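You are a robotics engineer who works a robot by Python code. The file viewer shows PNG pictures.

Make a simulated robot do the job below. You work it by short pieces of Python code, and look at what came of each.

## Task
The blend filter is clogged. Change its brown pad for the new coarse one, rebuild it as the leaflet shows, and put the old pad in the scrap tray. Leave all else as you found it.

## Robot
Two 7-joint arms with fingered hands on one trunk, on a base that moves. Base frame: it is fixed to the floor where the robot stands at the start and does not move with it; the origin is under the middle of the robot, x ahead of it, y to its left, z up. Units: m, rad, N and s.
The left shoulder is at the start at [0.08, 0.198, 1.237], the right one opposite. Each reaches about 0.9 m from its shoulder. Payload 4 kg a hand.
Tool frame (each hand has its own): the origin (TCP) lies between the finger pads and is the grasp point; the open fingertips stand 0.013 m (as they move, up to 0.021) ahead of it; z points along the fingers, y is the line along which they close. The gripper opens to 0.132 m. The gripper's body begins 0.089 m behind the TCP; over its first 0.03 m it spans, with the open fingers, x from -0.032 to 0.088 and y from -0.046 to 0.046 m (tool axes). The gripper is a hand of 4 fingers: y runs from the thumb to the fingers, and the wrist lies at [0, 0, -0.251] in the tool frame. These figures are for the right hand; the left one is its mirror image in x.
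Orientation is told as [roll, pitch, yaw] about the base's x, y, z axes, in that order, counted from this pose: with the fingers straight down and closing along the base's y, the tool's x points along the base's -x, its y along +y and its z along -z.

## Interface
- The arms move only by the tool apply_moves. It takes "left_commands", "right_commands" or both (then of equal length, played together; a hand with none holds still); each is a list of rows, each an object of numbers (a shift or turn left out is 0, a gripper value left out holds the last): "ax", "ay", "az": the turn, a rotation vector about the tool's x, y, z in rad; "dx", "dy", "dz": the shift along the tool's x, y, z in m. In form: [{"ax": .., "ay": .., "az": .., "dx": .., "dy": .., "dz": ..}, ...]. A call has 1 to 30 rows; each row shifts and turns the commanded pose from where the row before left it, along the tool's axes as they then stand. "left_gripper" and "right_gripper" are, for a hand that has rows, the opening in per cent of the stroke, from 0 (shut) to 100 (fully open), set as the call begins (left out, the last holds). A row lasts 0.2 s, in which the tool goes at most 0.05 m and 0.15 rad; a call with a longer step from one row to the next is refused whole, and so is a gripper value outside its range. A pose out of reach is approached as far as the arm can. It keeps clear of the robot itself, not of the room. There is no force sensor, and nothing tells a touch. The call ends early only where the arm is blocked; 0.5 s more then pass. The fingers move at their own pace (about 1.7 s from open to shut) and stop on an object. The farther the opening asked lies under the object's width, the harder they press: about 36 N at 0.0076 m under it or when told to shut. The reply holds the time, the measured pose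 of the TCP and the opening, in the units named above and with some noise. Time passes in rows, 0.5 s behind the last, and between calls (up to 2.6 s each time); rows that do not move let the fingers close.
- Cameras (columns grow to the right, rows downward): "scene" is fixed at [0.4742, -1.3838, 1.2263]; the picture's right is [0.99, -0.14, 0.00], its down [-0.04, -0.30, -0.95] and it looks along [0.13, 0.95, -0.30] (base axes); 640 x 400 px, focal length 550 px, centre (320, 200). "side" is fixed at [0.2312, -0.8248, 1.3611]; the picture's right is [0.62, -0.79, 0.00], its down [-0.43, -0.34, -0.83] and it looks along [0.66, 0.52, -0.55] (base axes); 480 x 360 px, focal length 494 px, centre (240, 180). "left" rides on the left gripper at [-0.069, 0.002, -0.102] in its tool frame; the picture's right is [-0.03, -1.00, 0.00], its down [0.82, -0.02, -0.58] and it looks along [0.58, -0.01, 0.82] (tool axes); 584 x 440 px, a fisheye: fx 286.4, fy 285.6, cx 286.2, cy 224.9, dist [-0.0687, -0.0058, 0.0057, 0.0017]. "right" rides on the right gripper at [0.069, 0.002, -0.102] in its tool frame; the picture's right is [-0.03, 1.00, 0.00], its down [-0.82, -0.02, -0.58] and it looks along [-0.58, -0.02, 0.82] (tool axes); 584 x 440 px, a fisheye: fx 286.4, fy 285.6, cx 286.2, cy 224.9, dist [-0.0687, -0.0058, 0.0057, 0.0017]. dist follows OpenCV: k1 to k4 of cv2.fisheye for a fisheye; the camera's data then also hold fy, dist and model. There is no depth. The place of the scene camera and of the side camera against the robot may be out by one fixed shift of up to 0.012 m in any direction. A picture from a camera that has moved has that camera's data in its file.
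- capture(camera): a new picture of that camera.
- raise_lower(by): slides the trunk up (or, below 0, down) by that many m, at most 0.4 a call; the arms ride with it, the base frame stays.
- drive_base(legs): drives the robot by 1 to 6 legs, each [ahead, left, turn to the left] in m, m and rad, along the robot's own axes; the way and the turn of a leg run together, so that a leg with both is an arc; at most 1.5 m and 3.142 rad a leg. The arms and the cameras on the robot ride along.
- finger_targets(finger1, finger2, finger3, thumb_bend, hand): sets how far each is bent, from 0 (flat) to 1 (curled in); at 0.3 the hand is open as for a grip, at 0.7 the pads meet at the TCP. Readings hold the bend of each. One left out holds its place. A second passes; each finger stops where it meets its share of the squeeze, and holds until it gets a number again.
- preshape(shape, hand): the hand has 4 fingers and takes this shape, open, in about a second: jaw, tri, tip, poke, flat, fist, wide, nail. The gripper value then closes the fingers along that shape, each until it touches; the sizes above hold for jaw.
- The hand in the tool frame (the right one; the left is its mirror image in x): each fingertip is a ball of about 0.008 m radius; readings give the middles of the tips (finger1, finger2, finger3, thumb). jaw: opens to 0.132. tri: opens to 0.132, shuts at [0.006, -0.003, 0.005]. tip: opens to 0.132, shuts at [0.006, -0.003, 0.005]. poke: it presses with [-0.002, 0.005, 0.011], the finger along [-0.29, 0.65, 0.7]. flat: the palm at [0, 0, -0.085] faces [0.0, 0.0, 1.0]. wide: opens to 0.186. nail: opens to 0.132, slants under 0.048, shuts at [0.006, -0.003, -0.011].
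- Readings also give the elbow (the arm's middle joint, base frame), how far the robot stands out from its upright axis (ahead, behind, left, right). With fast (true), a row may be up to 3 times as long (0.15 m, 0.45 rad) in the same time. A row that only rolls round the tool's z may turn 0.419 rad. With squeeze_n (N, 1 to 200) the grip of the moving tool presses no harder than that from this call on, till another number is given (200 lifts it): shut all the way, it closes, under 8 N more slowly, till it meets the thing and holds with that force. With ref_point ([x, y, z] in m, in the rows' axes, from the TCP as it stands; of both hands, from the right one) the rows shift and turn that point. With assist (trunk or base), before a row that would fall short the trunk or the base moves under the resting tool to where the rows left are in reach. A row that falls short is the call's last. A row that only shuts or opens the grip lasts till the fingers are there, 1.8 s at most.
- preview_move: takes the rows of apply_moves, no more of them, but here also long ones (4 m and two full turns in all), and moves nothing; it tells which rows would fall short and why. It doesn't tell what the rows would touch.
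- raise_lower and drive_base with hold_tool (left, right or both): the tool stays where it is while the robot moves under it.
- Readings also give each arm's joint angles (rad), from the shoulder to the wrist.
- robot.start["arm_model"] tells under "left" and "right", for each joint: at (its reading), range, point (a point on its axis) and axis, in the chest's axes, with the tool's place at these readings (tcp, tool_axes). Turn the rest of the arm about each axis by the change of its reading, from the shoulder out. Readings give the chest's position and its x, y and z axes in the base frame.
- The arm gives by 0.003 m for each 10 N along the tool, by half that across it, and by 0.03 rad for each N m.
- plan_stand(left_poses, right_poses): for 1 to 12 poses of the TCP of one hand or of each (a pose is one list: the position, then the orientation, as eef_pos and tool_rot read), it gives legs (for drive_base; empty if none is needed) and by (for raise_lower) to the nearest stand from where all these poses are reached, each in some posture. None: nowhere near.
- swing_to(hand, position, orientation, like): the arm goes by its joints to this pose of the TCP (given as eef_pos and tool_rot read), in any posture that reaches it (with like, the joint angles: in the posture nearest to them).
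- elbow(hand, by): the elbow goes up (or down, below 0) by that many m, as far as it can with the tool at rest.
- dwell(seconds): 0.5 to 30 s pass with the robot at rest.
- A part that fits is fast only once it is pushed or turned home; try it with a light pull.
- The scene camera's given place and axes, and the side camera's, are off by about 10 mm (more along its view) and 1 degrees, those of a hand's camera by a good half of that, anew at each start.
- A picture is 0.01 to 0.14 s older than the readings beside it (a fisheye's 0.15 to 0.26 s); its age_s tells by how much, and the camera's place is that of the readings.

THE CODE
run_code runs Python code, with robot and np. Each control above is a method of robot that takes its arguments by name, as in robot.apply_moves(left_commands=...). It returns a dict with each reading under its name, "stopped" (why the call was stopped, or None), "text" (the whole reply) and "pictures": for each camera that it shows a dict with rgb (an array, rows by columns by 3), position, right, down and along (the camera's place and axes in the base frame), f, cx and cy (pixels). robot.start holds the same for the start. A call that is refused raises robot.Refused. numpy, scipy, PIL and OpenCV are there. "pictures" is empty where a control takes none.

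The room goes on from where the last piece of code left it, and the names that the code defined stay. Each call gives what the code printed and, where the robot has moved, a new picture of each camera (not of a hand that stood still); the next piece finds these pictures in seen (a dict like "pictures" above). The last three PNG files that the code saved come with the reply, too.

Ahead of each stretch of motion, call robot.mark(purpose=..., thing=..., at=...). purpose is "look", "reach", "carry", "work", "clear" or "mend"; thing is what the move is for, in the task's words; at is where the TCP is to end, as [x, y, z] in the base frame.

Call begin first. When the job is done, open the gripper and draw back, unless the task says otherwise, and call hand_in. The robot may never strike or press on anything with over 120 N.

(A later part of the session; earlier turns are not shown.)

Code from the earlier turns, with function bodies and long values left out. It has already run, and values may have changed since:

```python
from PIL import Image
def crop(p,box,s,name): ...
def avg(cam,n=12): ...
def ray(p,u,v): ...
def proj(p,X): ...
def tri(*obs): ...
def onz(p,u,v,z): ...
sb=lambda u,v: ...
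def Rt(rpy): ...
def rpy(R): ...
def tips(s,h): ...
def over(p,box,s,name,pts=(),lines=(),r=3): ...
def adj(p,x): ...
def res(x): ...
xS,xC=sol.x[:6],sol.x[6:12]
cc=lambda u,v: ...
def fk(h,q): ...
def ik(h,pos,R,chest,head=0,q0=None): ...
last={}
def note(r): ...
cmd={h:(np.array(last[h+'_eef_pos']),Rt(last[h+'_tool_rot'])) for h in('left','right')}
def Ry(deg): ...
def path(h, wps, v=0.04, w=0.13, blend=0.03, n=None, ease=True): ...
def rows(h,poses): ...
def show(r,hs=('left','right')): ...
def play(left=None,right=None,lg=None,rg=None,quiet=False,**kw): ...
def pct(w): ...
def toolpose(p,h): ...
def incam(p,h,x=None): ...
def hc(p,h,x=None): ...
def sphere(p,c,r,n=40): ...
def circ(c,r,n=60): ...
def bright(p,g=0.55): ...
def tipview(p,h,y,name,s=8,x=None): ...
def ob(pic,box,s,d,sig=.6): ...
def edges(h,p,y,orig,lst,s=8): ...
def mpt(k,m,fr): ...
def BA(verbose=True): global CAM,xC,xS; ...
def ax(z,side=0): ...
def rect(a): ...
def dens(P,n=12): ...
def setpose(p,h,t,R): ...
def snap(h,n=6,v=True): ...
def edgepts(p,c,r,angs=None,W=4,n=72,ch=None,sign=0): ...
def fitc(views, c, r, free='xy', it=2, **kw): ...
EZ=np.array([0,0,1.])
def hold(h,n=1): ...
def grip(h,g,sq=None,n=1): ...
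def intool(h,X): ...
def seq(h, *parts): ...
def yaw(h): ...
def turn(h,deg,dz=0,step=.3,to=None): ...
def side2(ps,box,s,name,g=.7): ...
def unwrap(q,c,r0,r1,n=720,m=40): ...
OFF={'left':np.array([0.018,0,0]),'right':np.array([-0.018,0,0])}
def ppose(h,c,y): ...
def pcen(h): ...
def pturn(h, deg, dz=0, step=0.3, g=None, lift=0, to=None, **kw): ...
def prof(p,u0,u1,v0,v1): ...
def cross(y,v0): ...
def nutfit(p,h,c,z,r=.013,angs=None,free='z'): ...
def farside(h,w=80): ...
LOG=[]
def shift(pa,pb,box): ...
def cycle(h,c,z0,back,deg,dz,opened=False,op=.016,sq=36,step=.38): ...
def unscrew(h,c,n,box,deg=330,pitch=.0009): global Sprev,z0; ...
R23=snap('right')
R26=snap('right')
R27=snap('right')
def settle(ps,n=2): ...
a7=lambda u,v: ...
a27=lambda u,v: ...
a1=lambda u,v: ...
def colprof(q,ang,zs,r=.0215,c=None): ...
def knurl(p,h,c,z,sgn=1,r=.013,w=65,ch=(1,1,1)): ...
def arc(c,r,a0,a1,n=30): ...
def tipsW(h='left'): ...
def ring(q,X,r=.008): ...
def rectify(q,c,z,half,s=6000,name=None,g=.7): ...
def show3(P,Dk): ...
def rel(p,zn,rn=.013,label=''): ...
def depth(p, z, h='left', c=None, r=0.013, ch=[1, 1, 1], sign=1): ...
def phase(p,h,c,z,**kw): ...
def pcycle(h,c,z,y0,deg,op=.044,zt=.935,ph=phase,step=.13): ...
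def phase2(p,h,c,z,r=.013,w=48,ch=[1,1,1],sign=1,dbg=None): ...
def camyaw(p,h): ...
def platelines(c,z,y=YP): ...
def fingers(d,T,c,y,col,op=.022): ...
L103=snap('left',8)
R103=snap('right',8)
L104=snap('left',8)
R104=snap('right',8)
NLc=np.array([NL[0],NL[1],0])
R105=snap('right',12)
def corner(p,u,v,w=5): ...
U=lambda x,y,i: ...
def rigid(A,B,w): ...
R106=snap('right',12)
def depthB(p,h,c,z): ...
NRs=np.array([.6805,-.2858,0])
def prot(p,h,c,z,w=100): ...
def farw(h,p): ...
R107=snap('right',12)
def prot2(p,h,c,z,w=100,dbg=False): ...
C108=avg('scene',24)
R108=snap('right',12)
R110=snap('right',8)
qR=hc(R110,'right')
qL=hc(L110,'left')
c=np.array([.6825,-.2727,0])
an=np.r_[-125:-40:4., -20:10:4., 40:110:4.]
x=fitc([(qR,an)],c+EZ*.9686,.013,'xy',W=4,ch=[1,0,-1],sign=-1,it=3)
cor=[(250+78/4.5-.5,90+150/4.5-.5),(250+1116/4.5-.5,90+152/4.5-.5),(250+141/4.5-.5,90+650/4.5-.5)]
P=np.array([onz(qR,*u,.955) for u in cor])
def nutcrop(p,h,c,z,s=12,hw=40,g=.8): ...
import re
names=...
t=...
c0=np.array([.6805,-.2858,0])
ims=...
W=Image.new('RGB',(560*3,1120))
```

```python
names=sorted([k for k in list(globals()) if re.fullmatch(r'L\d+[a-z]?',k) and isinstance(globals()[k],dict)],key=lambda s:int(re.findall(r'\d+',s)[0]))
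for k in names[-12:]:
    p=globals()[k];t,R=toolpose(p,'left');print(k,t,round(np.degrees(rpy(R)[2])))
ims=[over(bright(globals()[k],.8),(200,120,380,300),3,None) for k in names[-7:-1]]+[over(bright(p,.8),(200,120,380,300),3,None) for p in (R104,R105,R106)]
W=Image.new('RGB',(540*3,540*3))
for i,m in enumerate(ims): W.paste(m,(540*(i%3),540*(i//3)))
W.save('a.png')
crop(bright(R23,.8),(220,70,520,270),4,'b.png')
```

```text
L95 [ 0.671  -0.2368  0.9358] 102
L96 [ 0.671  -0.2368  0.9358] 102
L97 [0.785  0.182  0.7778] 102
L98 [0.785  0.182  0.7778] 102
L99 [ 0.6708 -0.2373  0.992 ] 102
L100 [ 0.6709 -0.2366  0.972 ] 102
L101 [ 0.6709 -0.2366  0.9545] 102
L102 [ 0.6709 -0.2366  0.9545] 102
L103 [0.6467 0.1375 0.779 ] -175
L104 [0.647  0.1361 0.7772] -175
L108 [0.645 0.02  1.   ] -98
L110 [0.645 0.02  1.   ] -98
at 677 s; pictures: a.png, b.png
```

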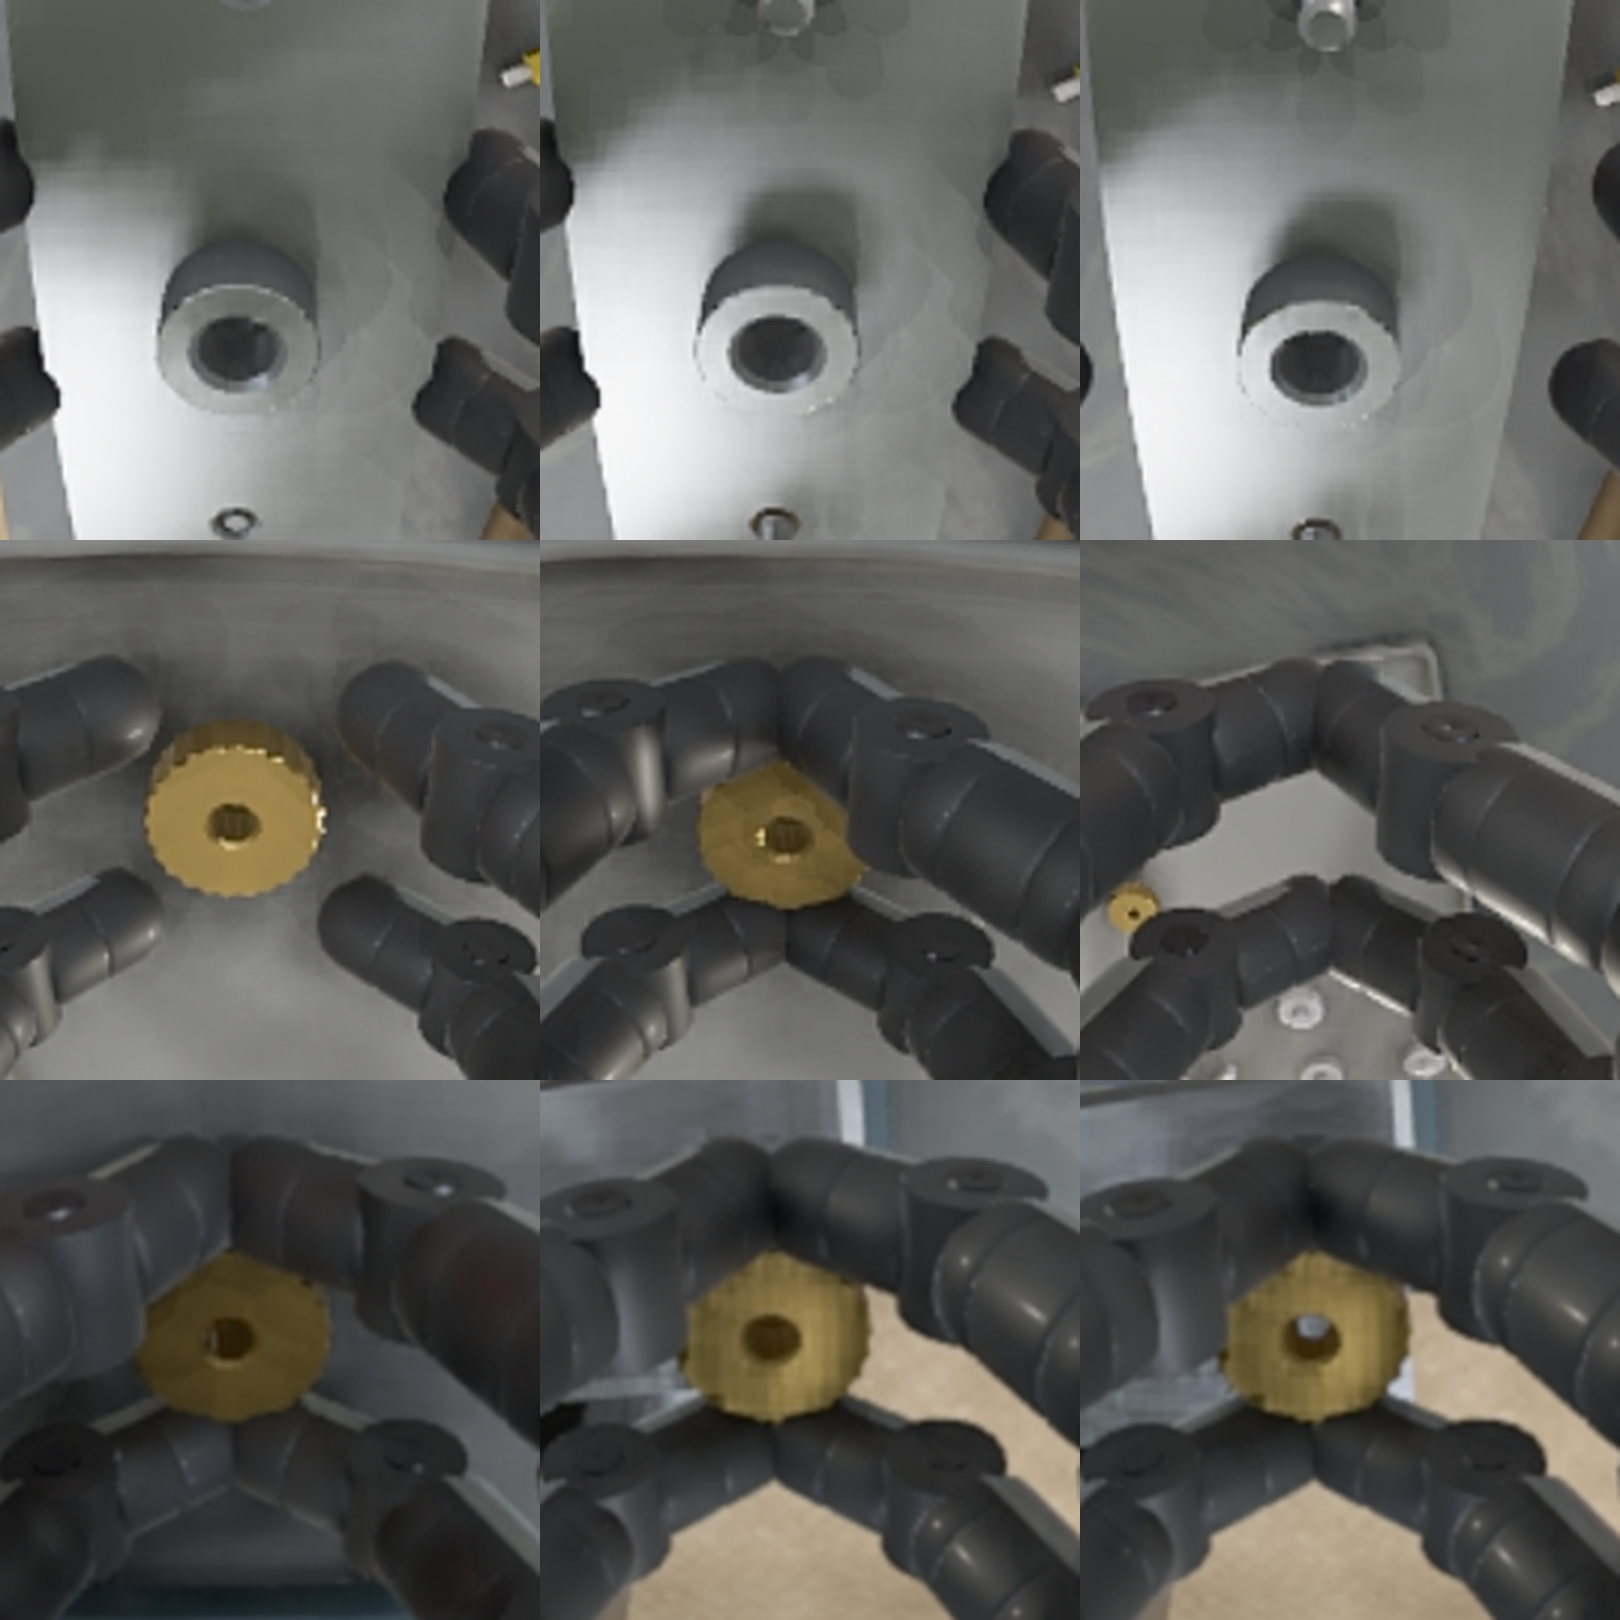

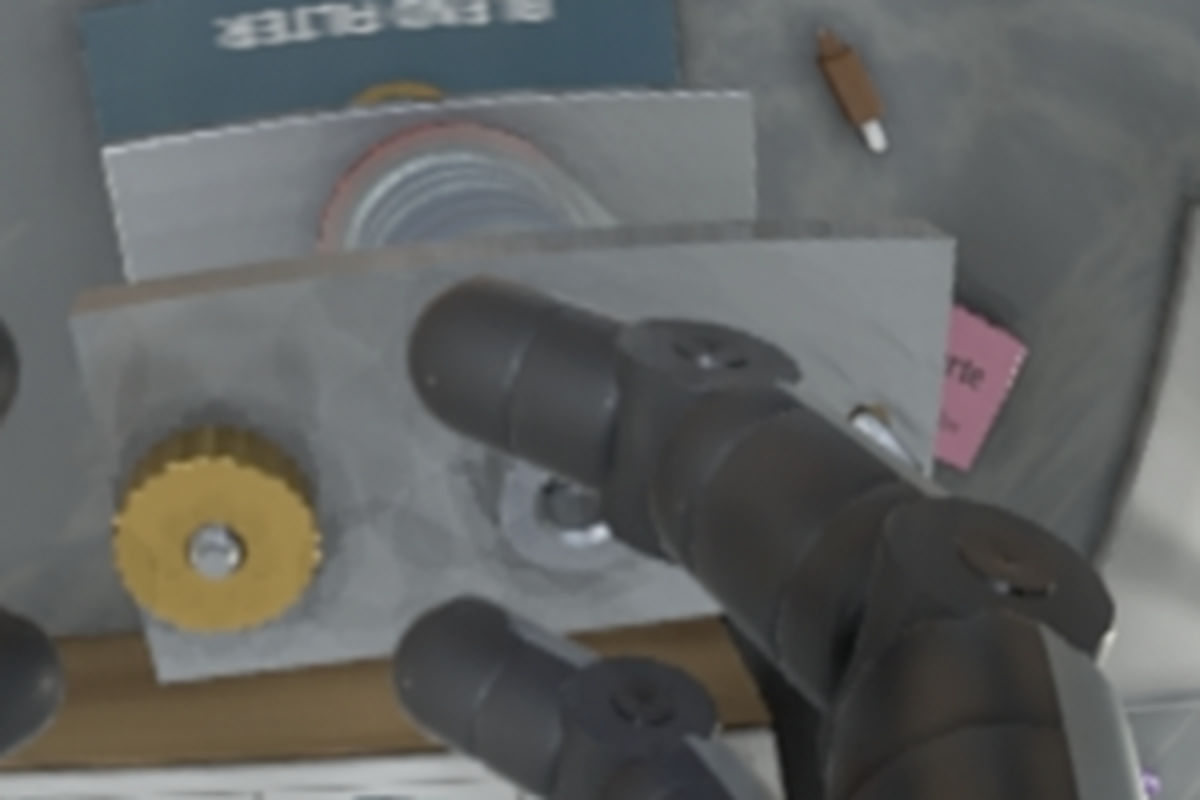

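```python
for p,h,nm in ((L103,'left','L103'),(L104,'left','L104'),(R103,'right','R103'),(R104,'right','R104'),(R105,'right','R105'),(R106,'right','R106')):
    t,R=toolpose(p,h);y=np.degrees(rpy(R)[2])+(180 if h=='left' else 0);q=hc(p,h)
    print(nm,t,end=' ')
    x=fitc([(q,y+np.r_[-100:101:4.])],t-EZ*.002,.013,'xyz',W=4,ch=[1,0,-1],sign=-1,it=3);print('   in tool',R.T@(x[:3]-t))
q23=hc(R23,'right')
f=lambda u,v:(220+u/4-.5,70+v/4-.5)
A=np.array([onz(q23,*f(71,316),.955),onz(q23,*f(953,239),.955),onz(q23,*f(160,685),.955),onz(q23,*f(216,560),.9707),onz(q23,*f(868,420),.955)])
B=np.array([*P,onz(qR,305.5,197.4,.9707),onz(qR,250+1010/4.5-.5,90+366/4.5-.5,.955)])
print(A,B)
T,th=rigid(A[:,:2],B[:,:2],[1,1,1,2,1]);print(th,(T(A)-B[:,:2])*1000);print(T(NRs),T(NLc),T([.6708,-.2375]))
```

```text
L103 [0.6467 0.1375 0.779 ] fit [0.6472 0.1358 0.7736 0.013 ] n 51 med 0.08
   in tool [0.0004 0.0017 0.0054]
L104 [0.647  0.1361 0.7772] fit [0.6462 0.1365 0.776  0.013 ] n 43 med 0.13
   in tool [-0.0007 -0.0005  0.0011]
R103 [ 0.6761 -0.3852  0.7757] fit [ 0.6759 -0.3847  0.7712  0.013 ] n 51 med 0.05
   in tool [-0.0005  0.0001  0.0045]
R104 [ 0.676  -0.3848  0.7744] fit [ 0.6753 -0.3849  0.7727  0.013 ] n 51 med 0.12
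   in tool [-0.      0.0008  0.0017]
R105 [ 0.6809 -0.2863  0.993 ] fit [ 0.68   -0.2872  0.9898  0.013 ] n 39 med 0.22
   in tool [-0.001   0.0008  0.0032]
R106 [ 0.6796 -0.2848  0.9775] fit [ 0.6763 -0.2858  0.9713  0.013 ] n 48 med 0.17
   in tool [-0.0034  0.0005  0.0062]
[[ 0.6557 -0.3068  0.955 ]
 [ 0.6279 -0.185   0.955 ]
 [ 0.7154 -0.2937  0.955 ]
 [ 0.6819 -0.2862  0.9707]
 [ 0.6591 -0.1915  0.955 ]] [[ 0.6546 -0.2909  0.955 ]
 [ 0.6327 -0.1665  0.955 ]
 [ 0.7154 -0.2814  0.955 ]
 [ 0.6827 -0.2725  0.9707]
 [ 0.6651 -0.1751  0.955 ]]
-3.1862258396606467 [[ 0.2891  0.0994]
 [ 1.1584 -1.0924]
 [-0.078   0.2995]
 [-0.4688  0.7579]
 [-0.4319 -0.8223]]
[ 0.6808 -0.2713] [ 0.666  -0.1747] [ 0.6738 -0.2225]
at 677 s; pictures: none, as the robot has not moved
```

```python
NR2=np.array([.6810,-.2718,0]);NL2=np.array([.6662,-.1743,0]);AX2=np.array([.6738,-.2225,0]);YP2=99.3
for z in(.76,.79): print(z,[np.round(onz(qL,u/2,v/2,z)[:2],3).tolist() for u,v in((265,160),(345,288),(200,405),(120,265))])
print('cross',onz(qL,490/2,608/2,.77),'white',[np.round(onz(qL,u/2,v/2,.772)[:2],3).tolist() for u,v in((547,553),(561,597),(628,587))])
N0=onz(qL,190+388/14-.5,215+425/14-.5,.7755);print(N0)
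qs=[ppose('right',NR2+EZ*z,y) for z,y in((.992,20),(.988,70),(.9703,150),(.9703,162))]
pr=path('right',[(cmd['right'][0]+EZ*.007,None)]+qs,v=.008,w=.148,blend=.01);print(len(pr))
for p,R in pr: print(np.round(p+R@OFF['right']-NR2,4),round(np.degrees(rpy(R)[2])))
pl=path('left',[((N0[0]-.01,N0[1]-.02,.90),None),((N0[0],N0[1],.815),None)],v=.03,blend=.05,n=len(pr));print(len(pl))
print(robot.preview_move(left_commands=rows('left',pl),right_commands=rows('right',pr))['text'][:600])
```

```text
0.76 [[0.832, -0.061], [0.794, 0.044], [0.962, 0.11], [1.0, -0.032]]
0.79 [[0.815, -0.06], [0.78, 0.035], [0.933, 0.096], [0.968, -0.033]]
cross [0.7542 0.3534 0.77  ] white [[0.691, 0.283], [0.687, 0.341], [0.627, 0.335]]
[0.7654 0.2047 0.7755]
21
[ 0.0174 -0.0124  0.9881] 5
[ 0.0125 -0.0088  0.9914] 9
[ 0.0056 -0.0037  0.9917] 17
[ 0.0028 -0.0009  0.9914] 25
[0.0016 0.0005 0.9909] 33
[0.0013 0.0011 0.9902] 42
[0.0011 0.0013 0.9895] 50
[0.0009 0.0015 0.9886] 59
[0.0005 0.0019 0.9875] 67
[0.0001 0.0024 0.9862] 75
[-0.0004  0.0029  0.9847] 84
[-0.0008  0.0033  0.983 ] 92
[-0.0012  0.0038  0.9812] 101
[-0.0014  0.004   0.9794] 109
[-0.0016  0.0038  0.9775] 117
[-0.0015  0.0032  0.9756] 126
[-0.0013  0.0024  0.9739] 134
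[-0.0009  0.0014  0.9722] 143
[-0.0003  0.0004  0.9708] 151
[-0.0001  0.      0.9703] 158
[0.     0.     0.9703] 162
21
every row is in reach
left fingertips at the last pose, as now bent (base frame): [[0.767, 0.185, 0.813], [0.771, 0.221, 0.814], [0.764, 0.222, 0.814], [0.761, 0.186, 0.814]]
right fingertips at the last pose, as now bent (base frame): [[0.709, -0.3, 0.966], [0.675, -0.289, 0.967], [0.686, -0.255, 0.966], [0.721, -0.267, 0.967]]
at 679 s; pictures: scene, side
```

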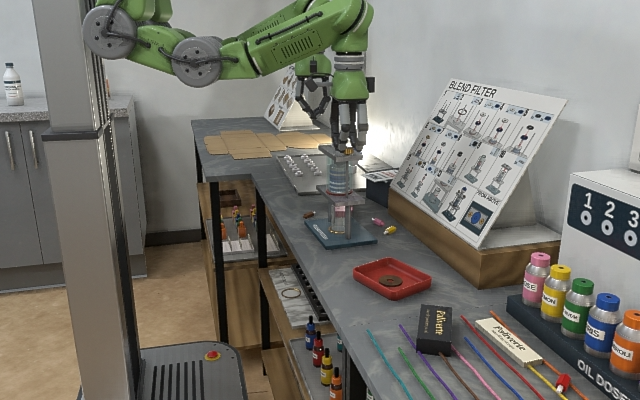

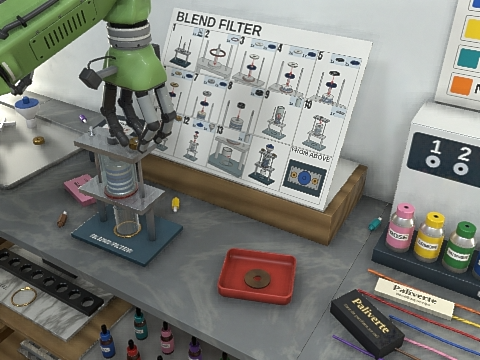

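```python
N=21;wt=np.ones(N);wt[0]=.0;wt[1]=.7;wt[-1]=.55;u=np.cumsum(wt)/wt.sum();ys=5+157*u
c_start=pcen('right')*[1,1,0]
pr=[]
for i,y in enumerate(ys):
    s=min(1,max(0,(i-.5)/5));s=s*s*(3-2*s)
    z=np.interp(i,[0,1,7,19,20],[.990,.992,.990,.9708,.9703])
    pr.append(ppose('right',c_start+(NR2-c_start)*s+EZ*z,y))
print(max(np.linalg.norm([r['ax'],r['ay'],r['az']]) for r in rows('right',pr)))
pl=path('left',[((N0[0]-.01,N0[1]-.02,.90),None),((N0[0],N0[1],.805),None)],v=.03,blend=.05,n=len(pr))
robot.mark(purpose='mend',thing='brass nuts (pinch the right one at its new place, fetch the fallen left one)',at=pr[-1][0].tolist())
r=play(left=settle(pl,1),right=settle(pr,1),lg=pct(.030),rg=pct(.044))
R111=snap('right',6);L111=snap('left',6)
x=nutfit(R111,'right',NR2,.969,angs=farside('right',95),free='xyz');x=nutfit(R111,'right',NR2,.969,angs=farside('right',95),free='xy');print(prot2(R111,'right',NR2,.969))
x=nutfit(L111,'left',N0*[1,1,0],.775,angs=farside('left',95),free='xyz')
side2([R111,L111],(180,100,400,300),3.5,'a.png',g=.8)
```

```text
0.14234633379901848
t 683.4 stopped None chest [0.211, -0.0361, 1.3517]
  left [0.7678, 0.2036, 0.8089] [-0.001, 0.001, -1.714] w 0.0306 cmd [0.7654 0.2047 0.805 ] q [-0.024, 0.257, 0.623, 0.648, 2.557, 1.848, 2.34]
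  right [0.6973, -0.2769, 0.9728] [-0.002, -0.001, 2.827] w 0.043 cmd [ 0.6981 -0.2774  0.9703] q [0.229, -0.497, 1.686, 0.661, 2.269, 2.349, -2.26]
right cam-cmd [0.001  0.0003 0.001 ] read-cmd [-0.0008  0.0005  0.0025] mean [0.0006 0.0003 0.0014] rot err [ 0.0008  0.0014 -0.0006]
left cam-cmd [0.0014 0.0011 0.0047] read-cmd [ 0.0024 -0.0011  0.0039] mean [ 0.0001 -0.0002  0.0033] rot err [ 0.0012  0.0006 -0.0033]
fit [ 0.6816 -0.2721  0.9696  0.013 ] n 48 med 0.06
fit [ 0.681  -0.2719  0.969   0.013 ] n 48 med 0.06
1.13
fit [0.7643 0.2058 0.7724 0.013 ] n 48 med 0.09
at 683 s; pictures: scene, right, left, side, a.png
```

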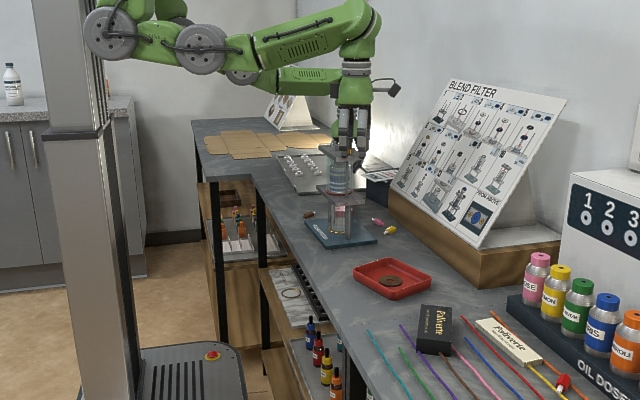

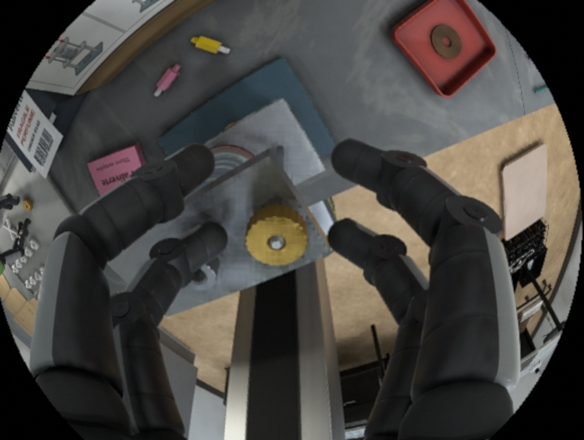

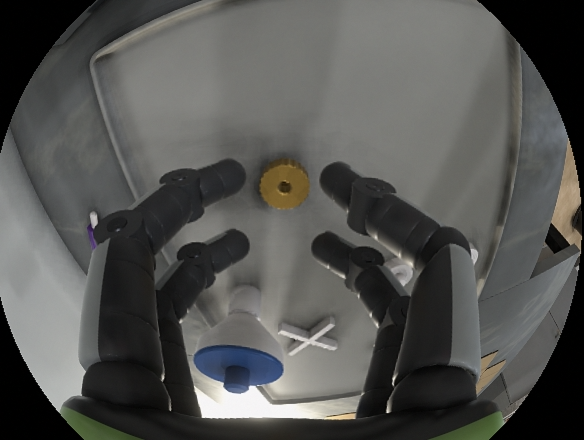

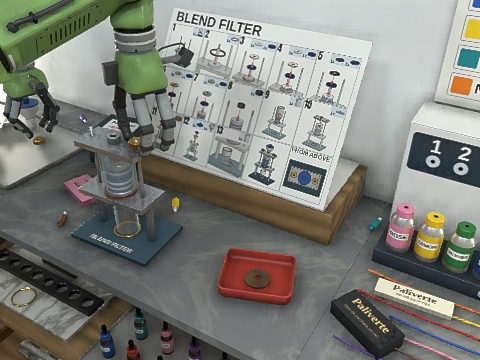

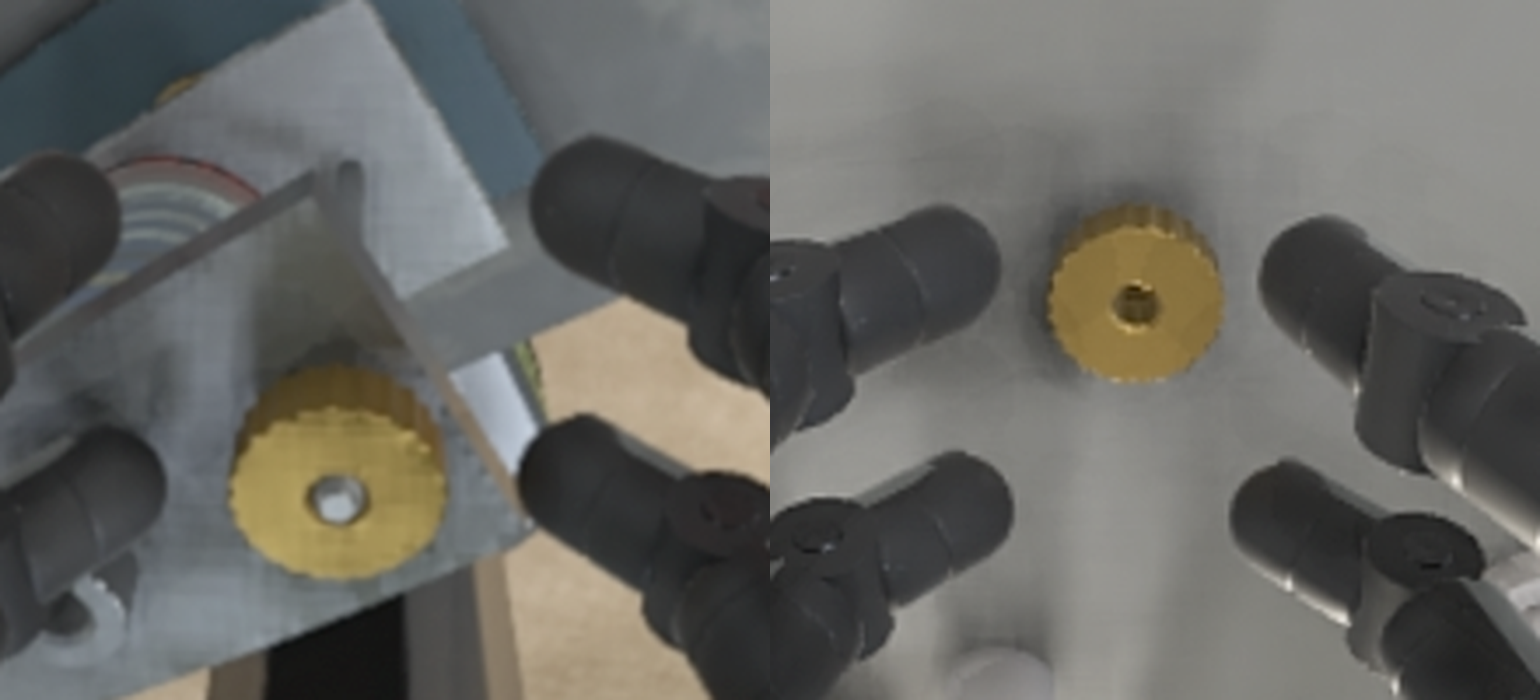

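```python
robot.mark(purpose='work',thing='right brass nut',at=ppose('right',NR2+EZ*.970,3)[0].tolist())
S111=adj(avg('side'),xS)
r=grip('right',0,200);R112=snap('right',6)
tp=np.array(r['right_fingertips'])[:,1]
if np.sort(np.abs(tp))[-1]<.019:
    r=pturn('right',-159,dz=-.0003,step=.14);R113=snap('right',8);S113=adj(avg('side'),xS)
    print(np.array(r['right_fingertips'])[:,1],prot2(R113,'right',NR2,.969),prot2(R26,'right',c0,.9686),prot2(R112,'right',NR2,.969),prot2(R27,'right',c0,.9686))
    ims=[nutcrop(R27,'right',c0,.9686,7),nutcrop(R112,'right',NR2,.9686,7),nutcrop(R26,'right',c0,.9686,7),nutcrop(R113,'right',NR2,.9686,7)]
    W=Image.new('RGB',(1120,1120))
    for i,m in enumerate(ims): W.paste(m,(560*(i%2),560*(i//2)))
    W.save('a.png');side2([S111,S113],(60,110,190,280),5,'b.png',g=1)
```

```text
t 688.5 stopped None chest [0.211, -0.0361, 1.3517]
  right [0.6969, -0.2763, 0.9713] [0.01, 0.0, 2.834] w 0.0082 cmd [ 0.6981 -0.2774  0.9703] q [0.222, -0.497, 1.686, 0.66, 2.26, 2.344, -2.26]
  tips [[0.0174, 0.0037, 0.0042], [-0.018, 0.0187, 0.0058], [-0.0174, -0.0171, 0.0035], [0.0179, -0.0055, 0.0032]] bend [0.72, 0.63, 0.65, 0.71]
right cam-cmd [ 0.0005 -0.0004 -0.0006] read-cmd [-0.0012  0.0011  0.001 ] mean [0.0007 0.0004 0.0014] rot err [-0.0102  0.0037  0.0061]
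t 693.5 stopped None chest [0.2081, -0.0366, 1.356]
  right [0.6613, -0.2709, 0.9737] [0.003, 0.002, 0.047] w 0.0 cmd [ 0.663  -0.2727  0.97  ] q [0.227, -0.548, 1.421, 1.124, 2.026, 2.662, 0.281]
right cam-cmd [-0.0036  0.0006  0.0034] read-cmd [-0.0017  0.0018  0.0037] mean [0.0005 0.0006 0.0015] rot err [ 0.0028  0.0024 -0.0066]
Traceback (most recent call last):
  File "code176", line 8, in <module>
    print(np.array(r['right_fingertips'])[:,1],prot2(R113,'right',NR2,.969),prot2(R26,'right',c0,.9686),prot2(R112,'right',NR2,.969),prot2(R27,'right',c0,.9686))
                                               ~~~~~^^^^^^^^^^^^^^^^^^^^^^^
  File "code161", line 4, in prot2
    x=fitc([(q,y+np.r_[-w:w+1:4.])],c+EZ*z,.013,'xy',W=4,ch=[1,0,-1],sign=-1,it=3)
  File "code17", line 26, in fitc
    s=least_squares(f,x[idx],loss='cauchy',f_scale=.25,x_scale=.001);x[idx]=s.x
  File "code17", line 25, in f
    z=x.copy();z[idx]=y;P=O+D*((z[2]-O[:,2])/D[:,2])[:,None];return (np.linalg.norm(P[:,:2]-z[:2],axis=1)-z[3])*1000
                                     ~^^^^^
IndexError: too many indices for array: array is 1-dimensional, but 2 were indexed
at 693 s; pictures: scene, right, side
```

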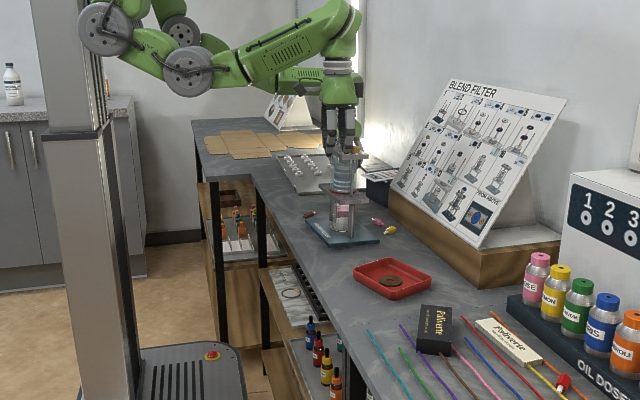

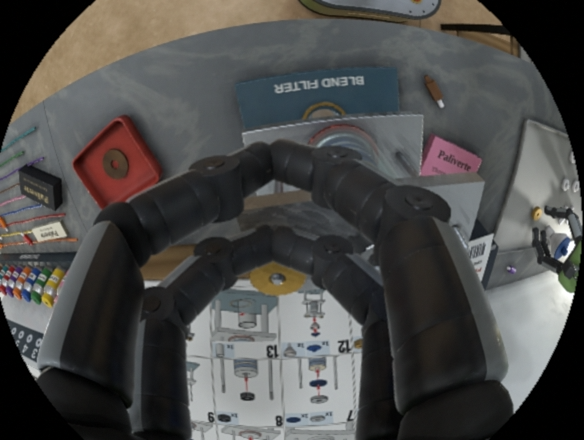

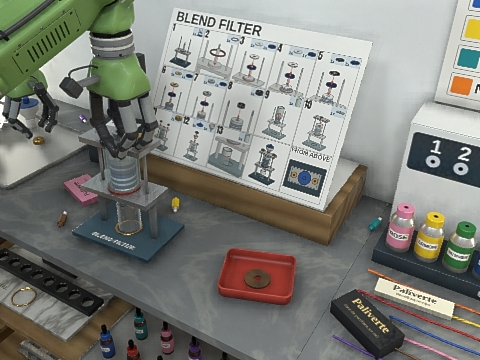

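```python
C113=avg('scene')
side2([S111,S113],(60,110,200,280),5.5,'a.png',g=.9)
side2([C108,C113],(290,110,400,260),6,'b.png',g=.9)
side2([R112,R113],(150,60,500,340),2.2,'c.png',g=.8)
print(last['right_fingertips'],last['right_bend'])
q=hc(R113,'right');print(onz(q,278,279,.9707-.003))
```

```text
[[0.0176, 0.006, 0.0064], [-0.0182, 0.005, 0.0032], [-0.0181, -0.0076, 0.004], [0.0181, -0.0062, 0.0054]] [0.71, 0.72, 0.7, 0.7]
[ 0.7043 -0.2708  0.9677]
at 693 s; pictures: a.png, b.png, c.png
```

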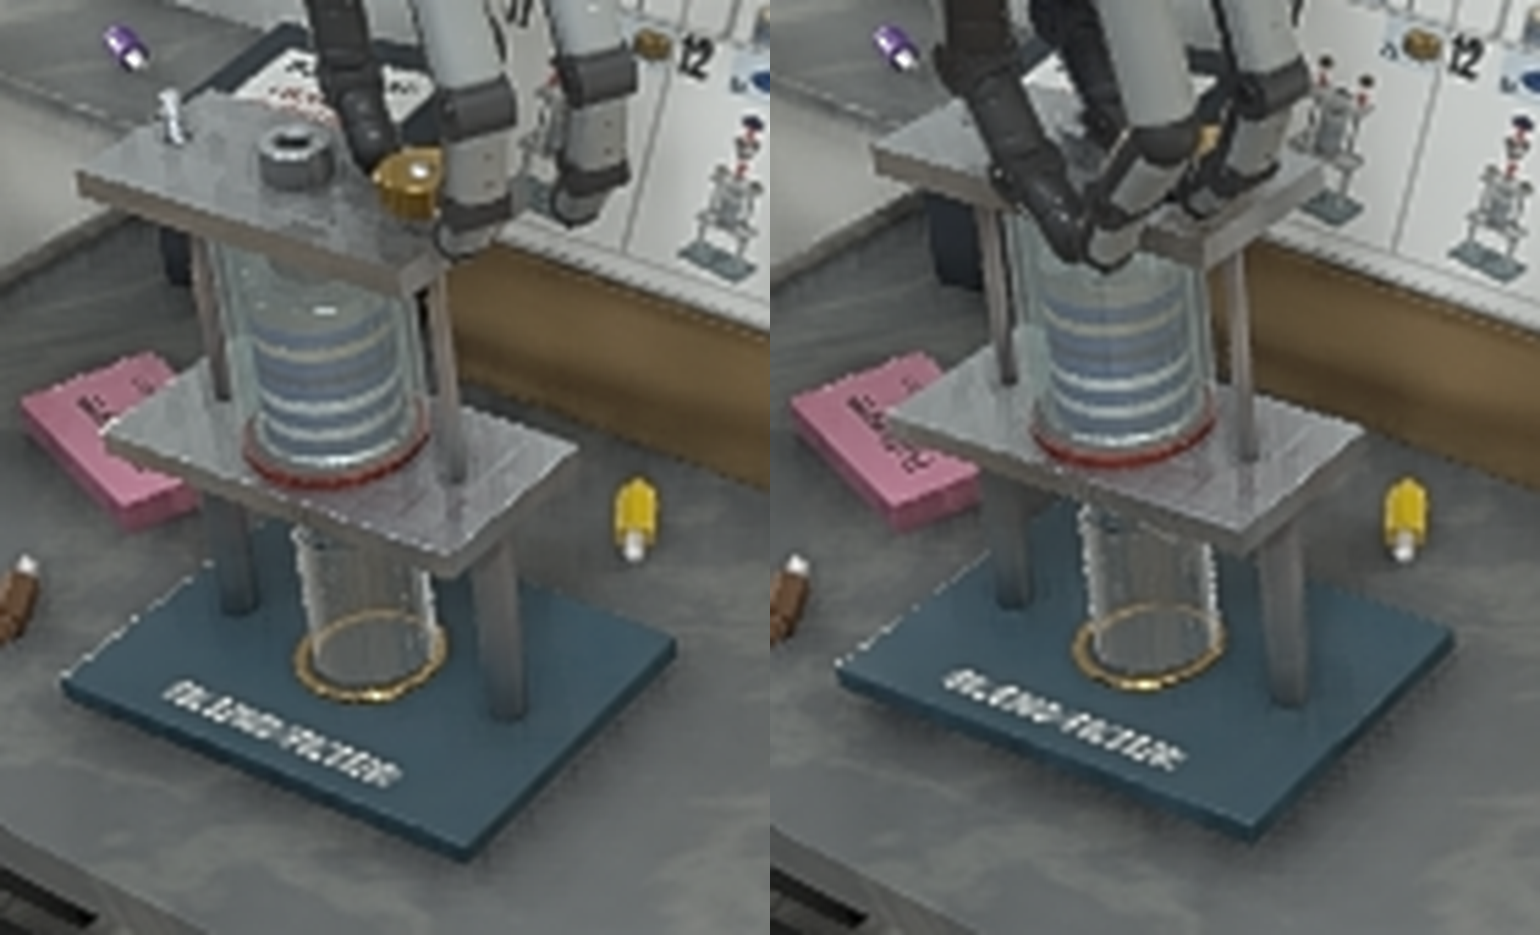

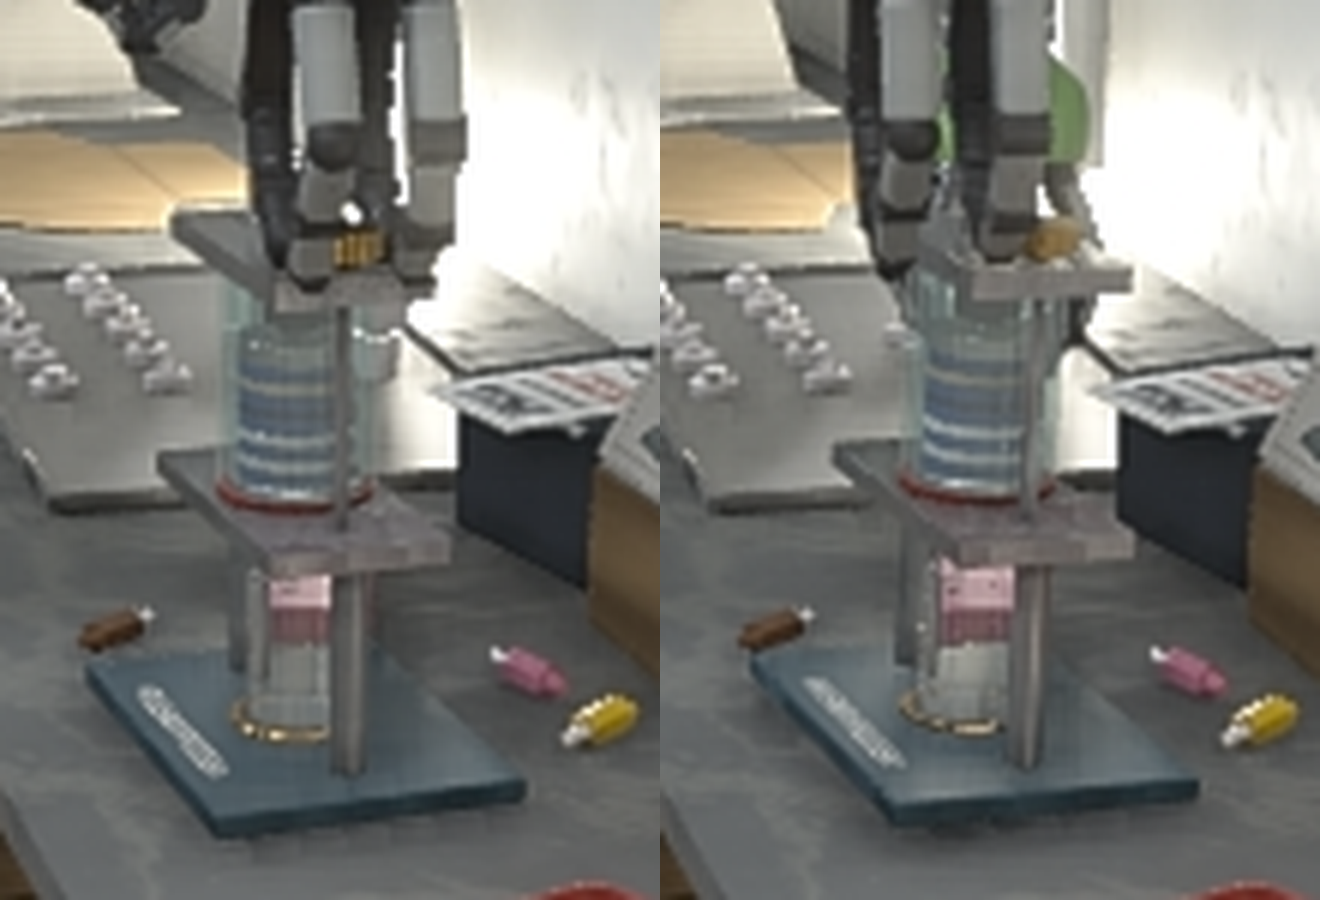

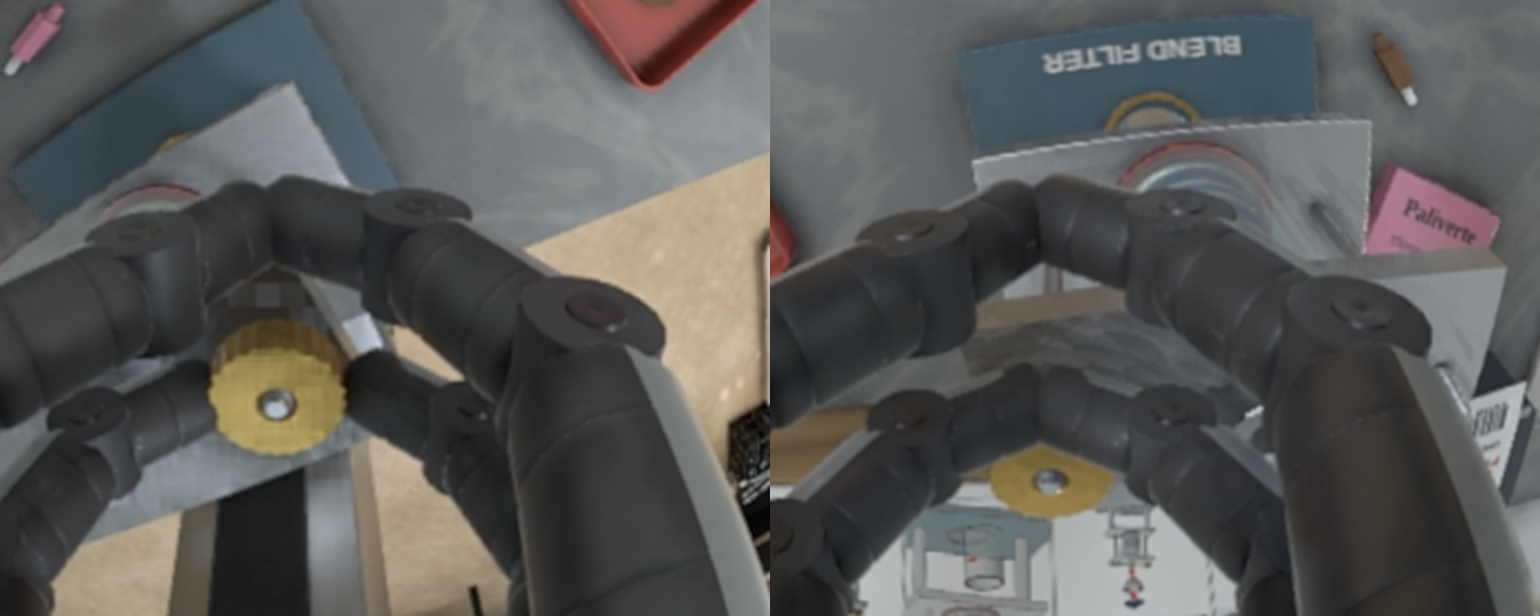

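```python
p0,R0=cmd['right'];d=np.array([-np.cos(np.radians(5)),-np.sin(np.radians(5)),0])
robot.mark(purpose='mend',thing='blend filter (let the stand down flat)',at=(p0+d*.022).tolist())
ps=[(p0+d*s,R0) for s in np.cumsum([.0015,.002,.0025,.0025,.0025,.002,.002,.002,.002,.0015,.0015])]
r=play(right=settle(ps,1));R114=snap('right',8);S114=adj(avg('side'),xS);C114=avg('scene')
print(r['right_fingertips'])
side2([S111,S114],(60,110,200,280),5.5,'a.png',g=.9)
side2([C108,C114],(290,110,400,260),6,'b.png',g=.9)
ims=[nutcrop(R27,'right',c0,.9686,7),nutcrop(R112,'right',NR2,.9686,7),nutcrop(R26,'right',c0,.9686,7),nutcrop(R114,'right',NR2,.9686,7)]
W=Image.new('RGB',(1120,1120))
for i,m in enumerate(ims): W.paste(m,(560*(i%2),560*(i//2)))
W.save('c.png')
```

```text
t 696.1 stopped None chest [0.2099, -0.0378, 1.3553]
  right [0.6421, -0.2746, 0.9729] [0.001, 0.002, 0.048] w 0.0 cmd [ 0.6411 -0.2747  0.97  ] q [0.244, -0.651, 1.45, 1.201, 2.023, 2.665, 0.258]
right cam-cmd [-0.0003  0.0003  0.0014] read-cmd [0.001  0.0001 0.0029] mean [0.0006 0.0007 0.0017] rot err [0.001  0.0027 0.0226]
[[0.0186, 0.0045, 0.0049], [-0.0185, 0.0014, 0.0023], [-0.0177, -0.0041, 0.003], [0.0188, -0.0023, 0.0036]]
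at 696 s; pictures: scene, right, side, a.png, b.png, c.png
```

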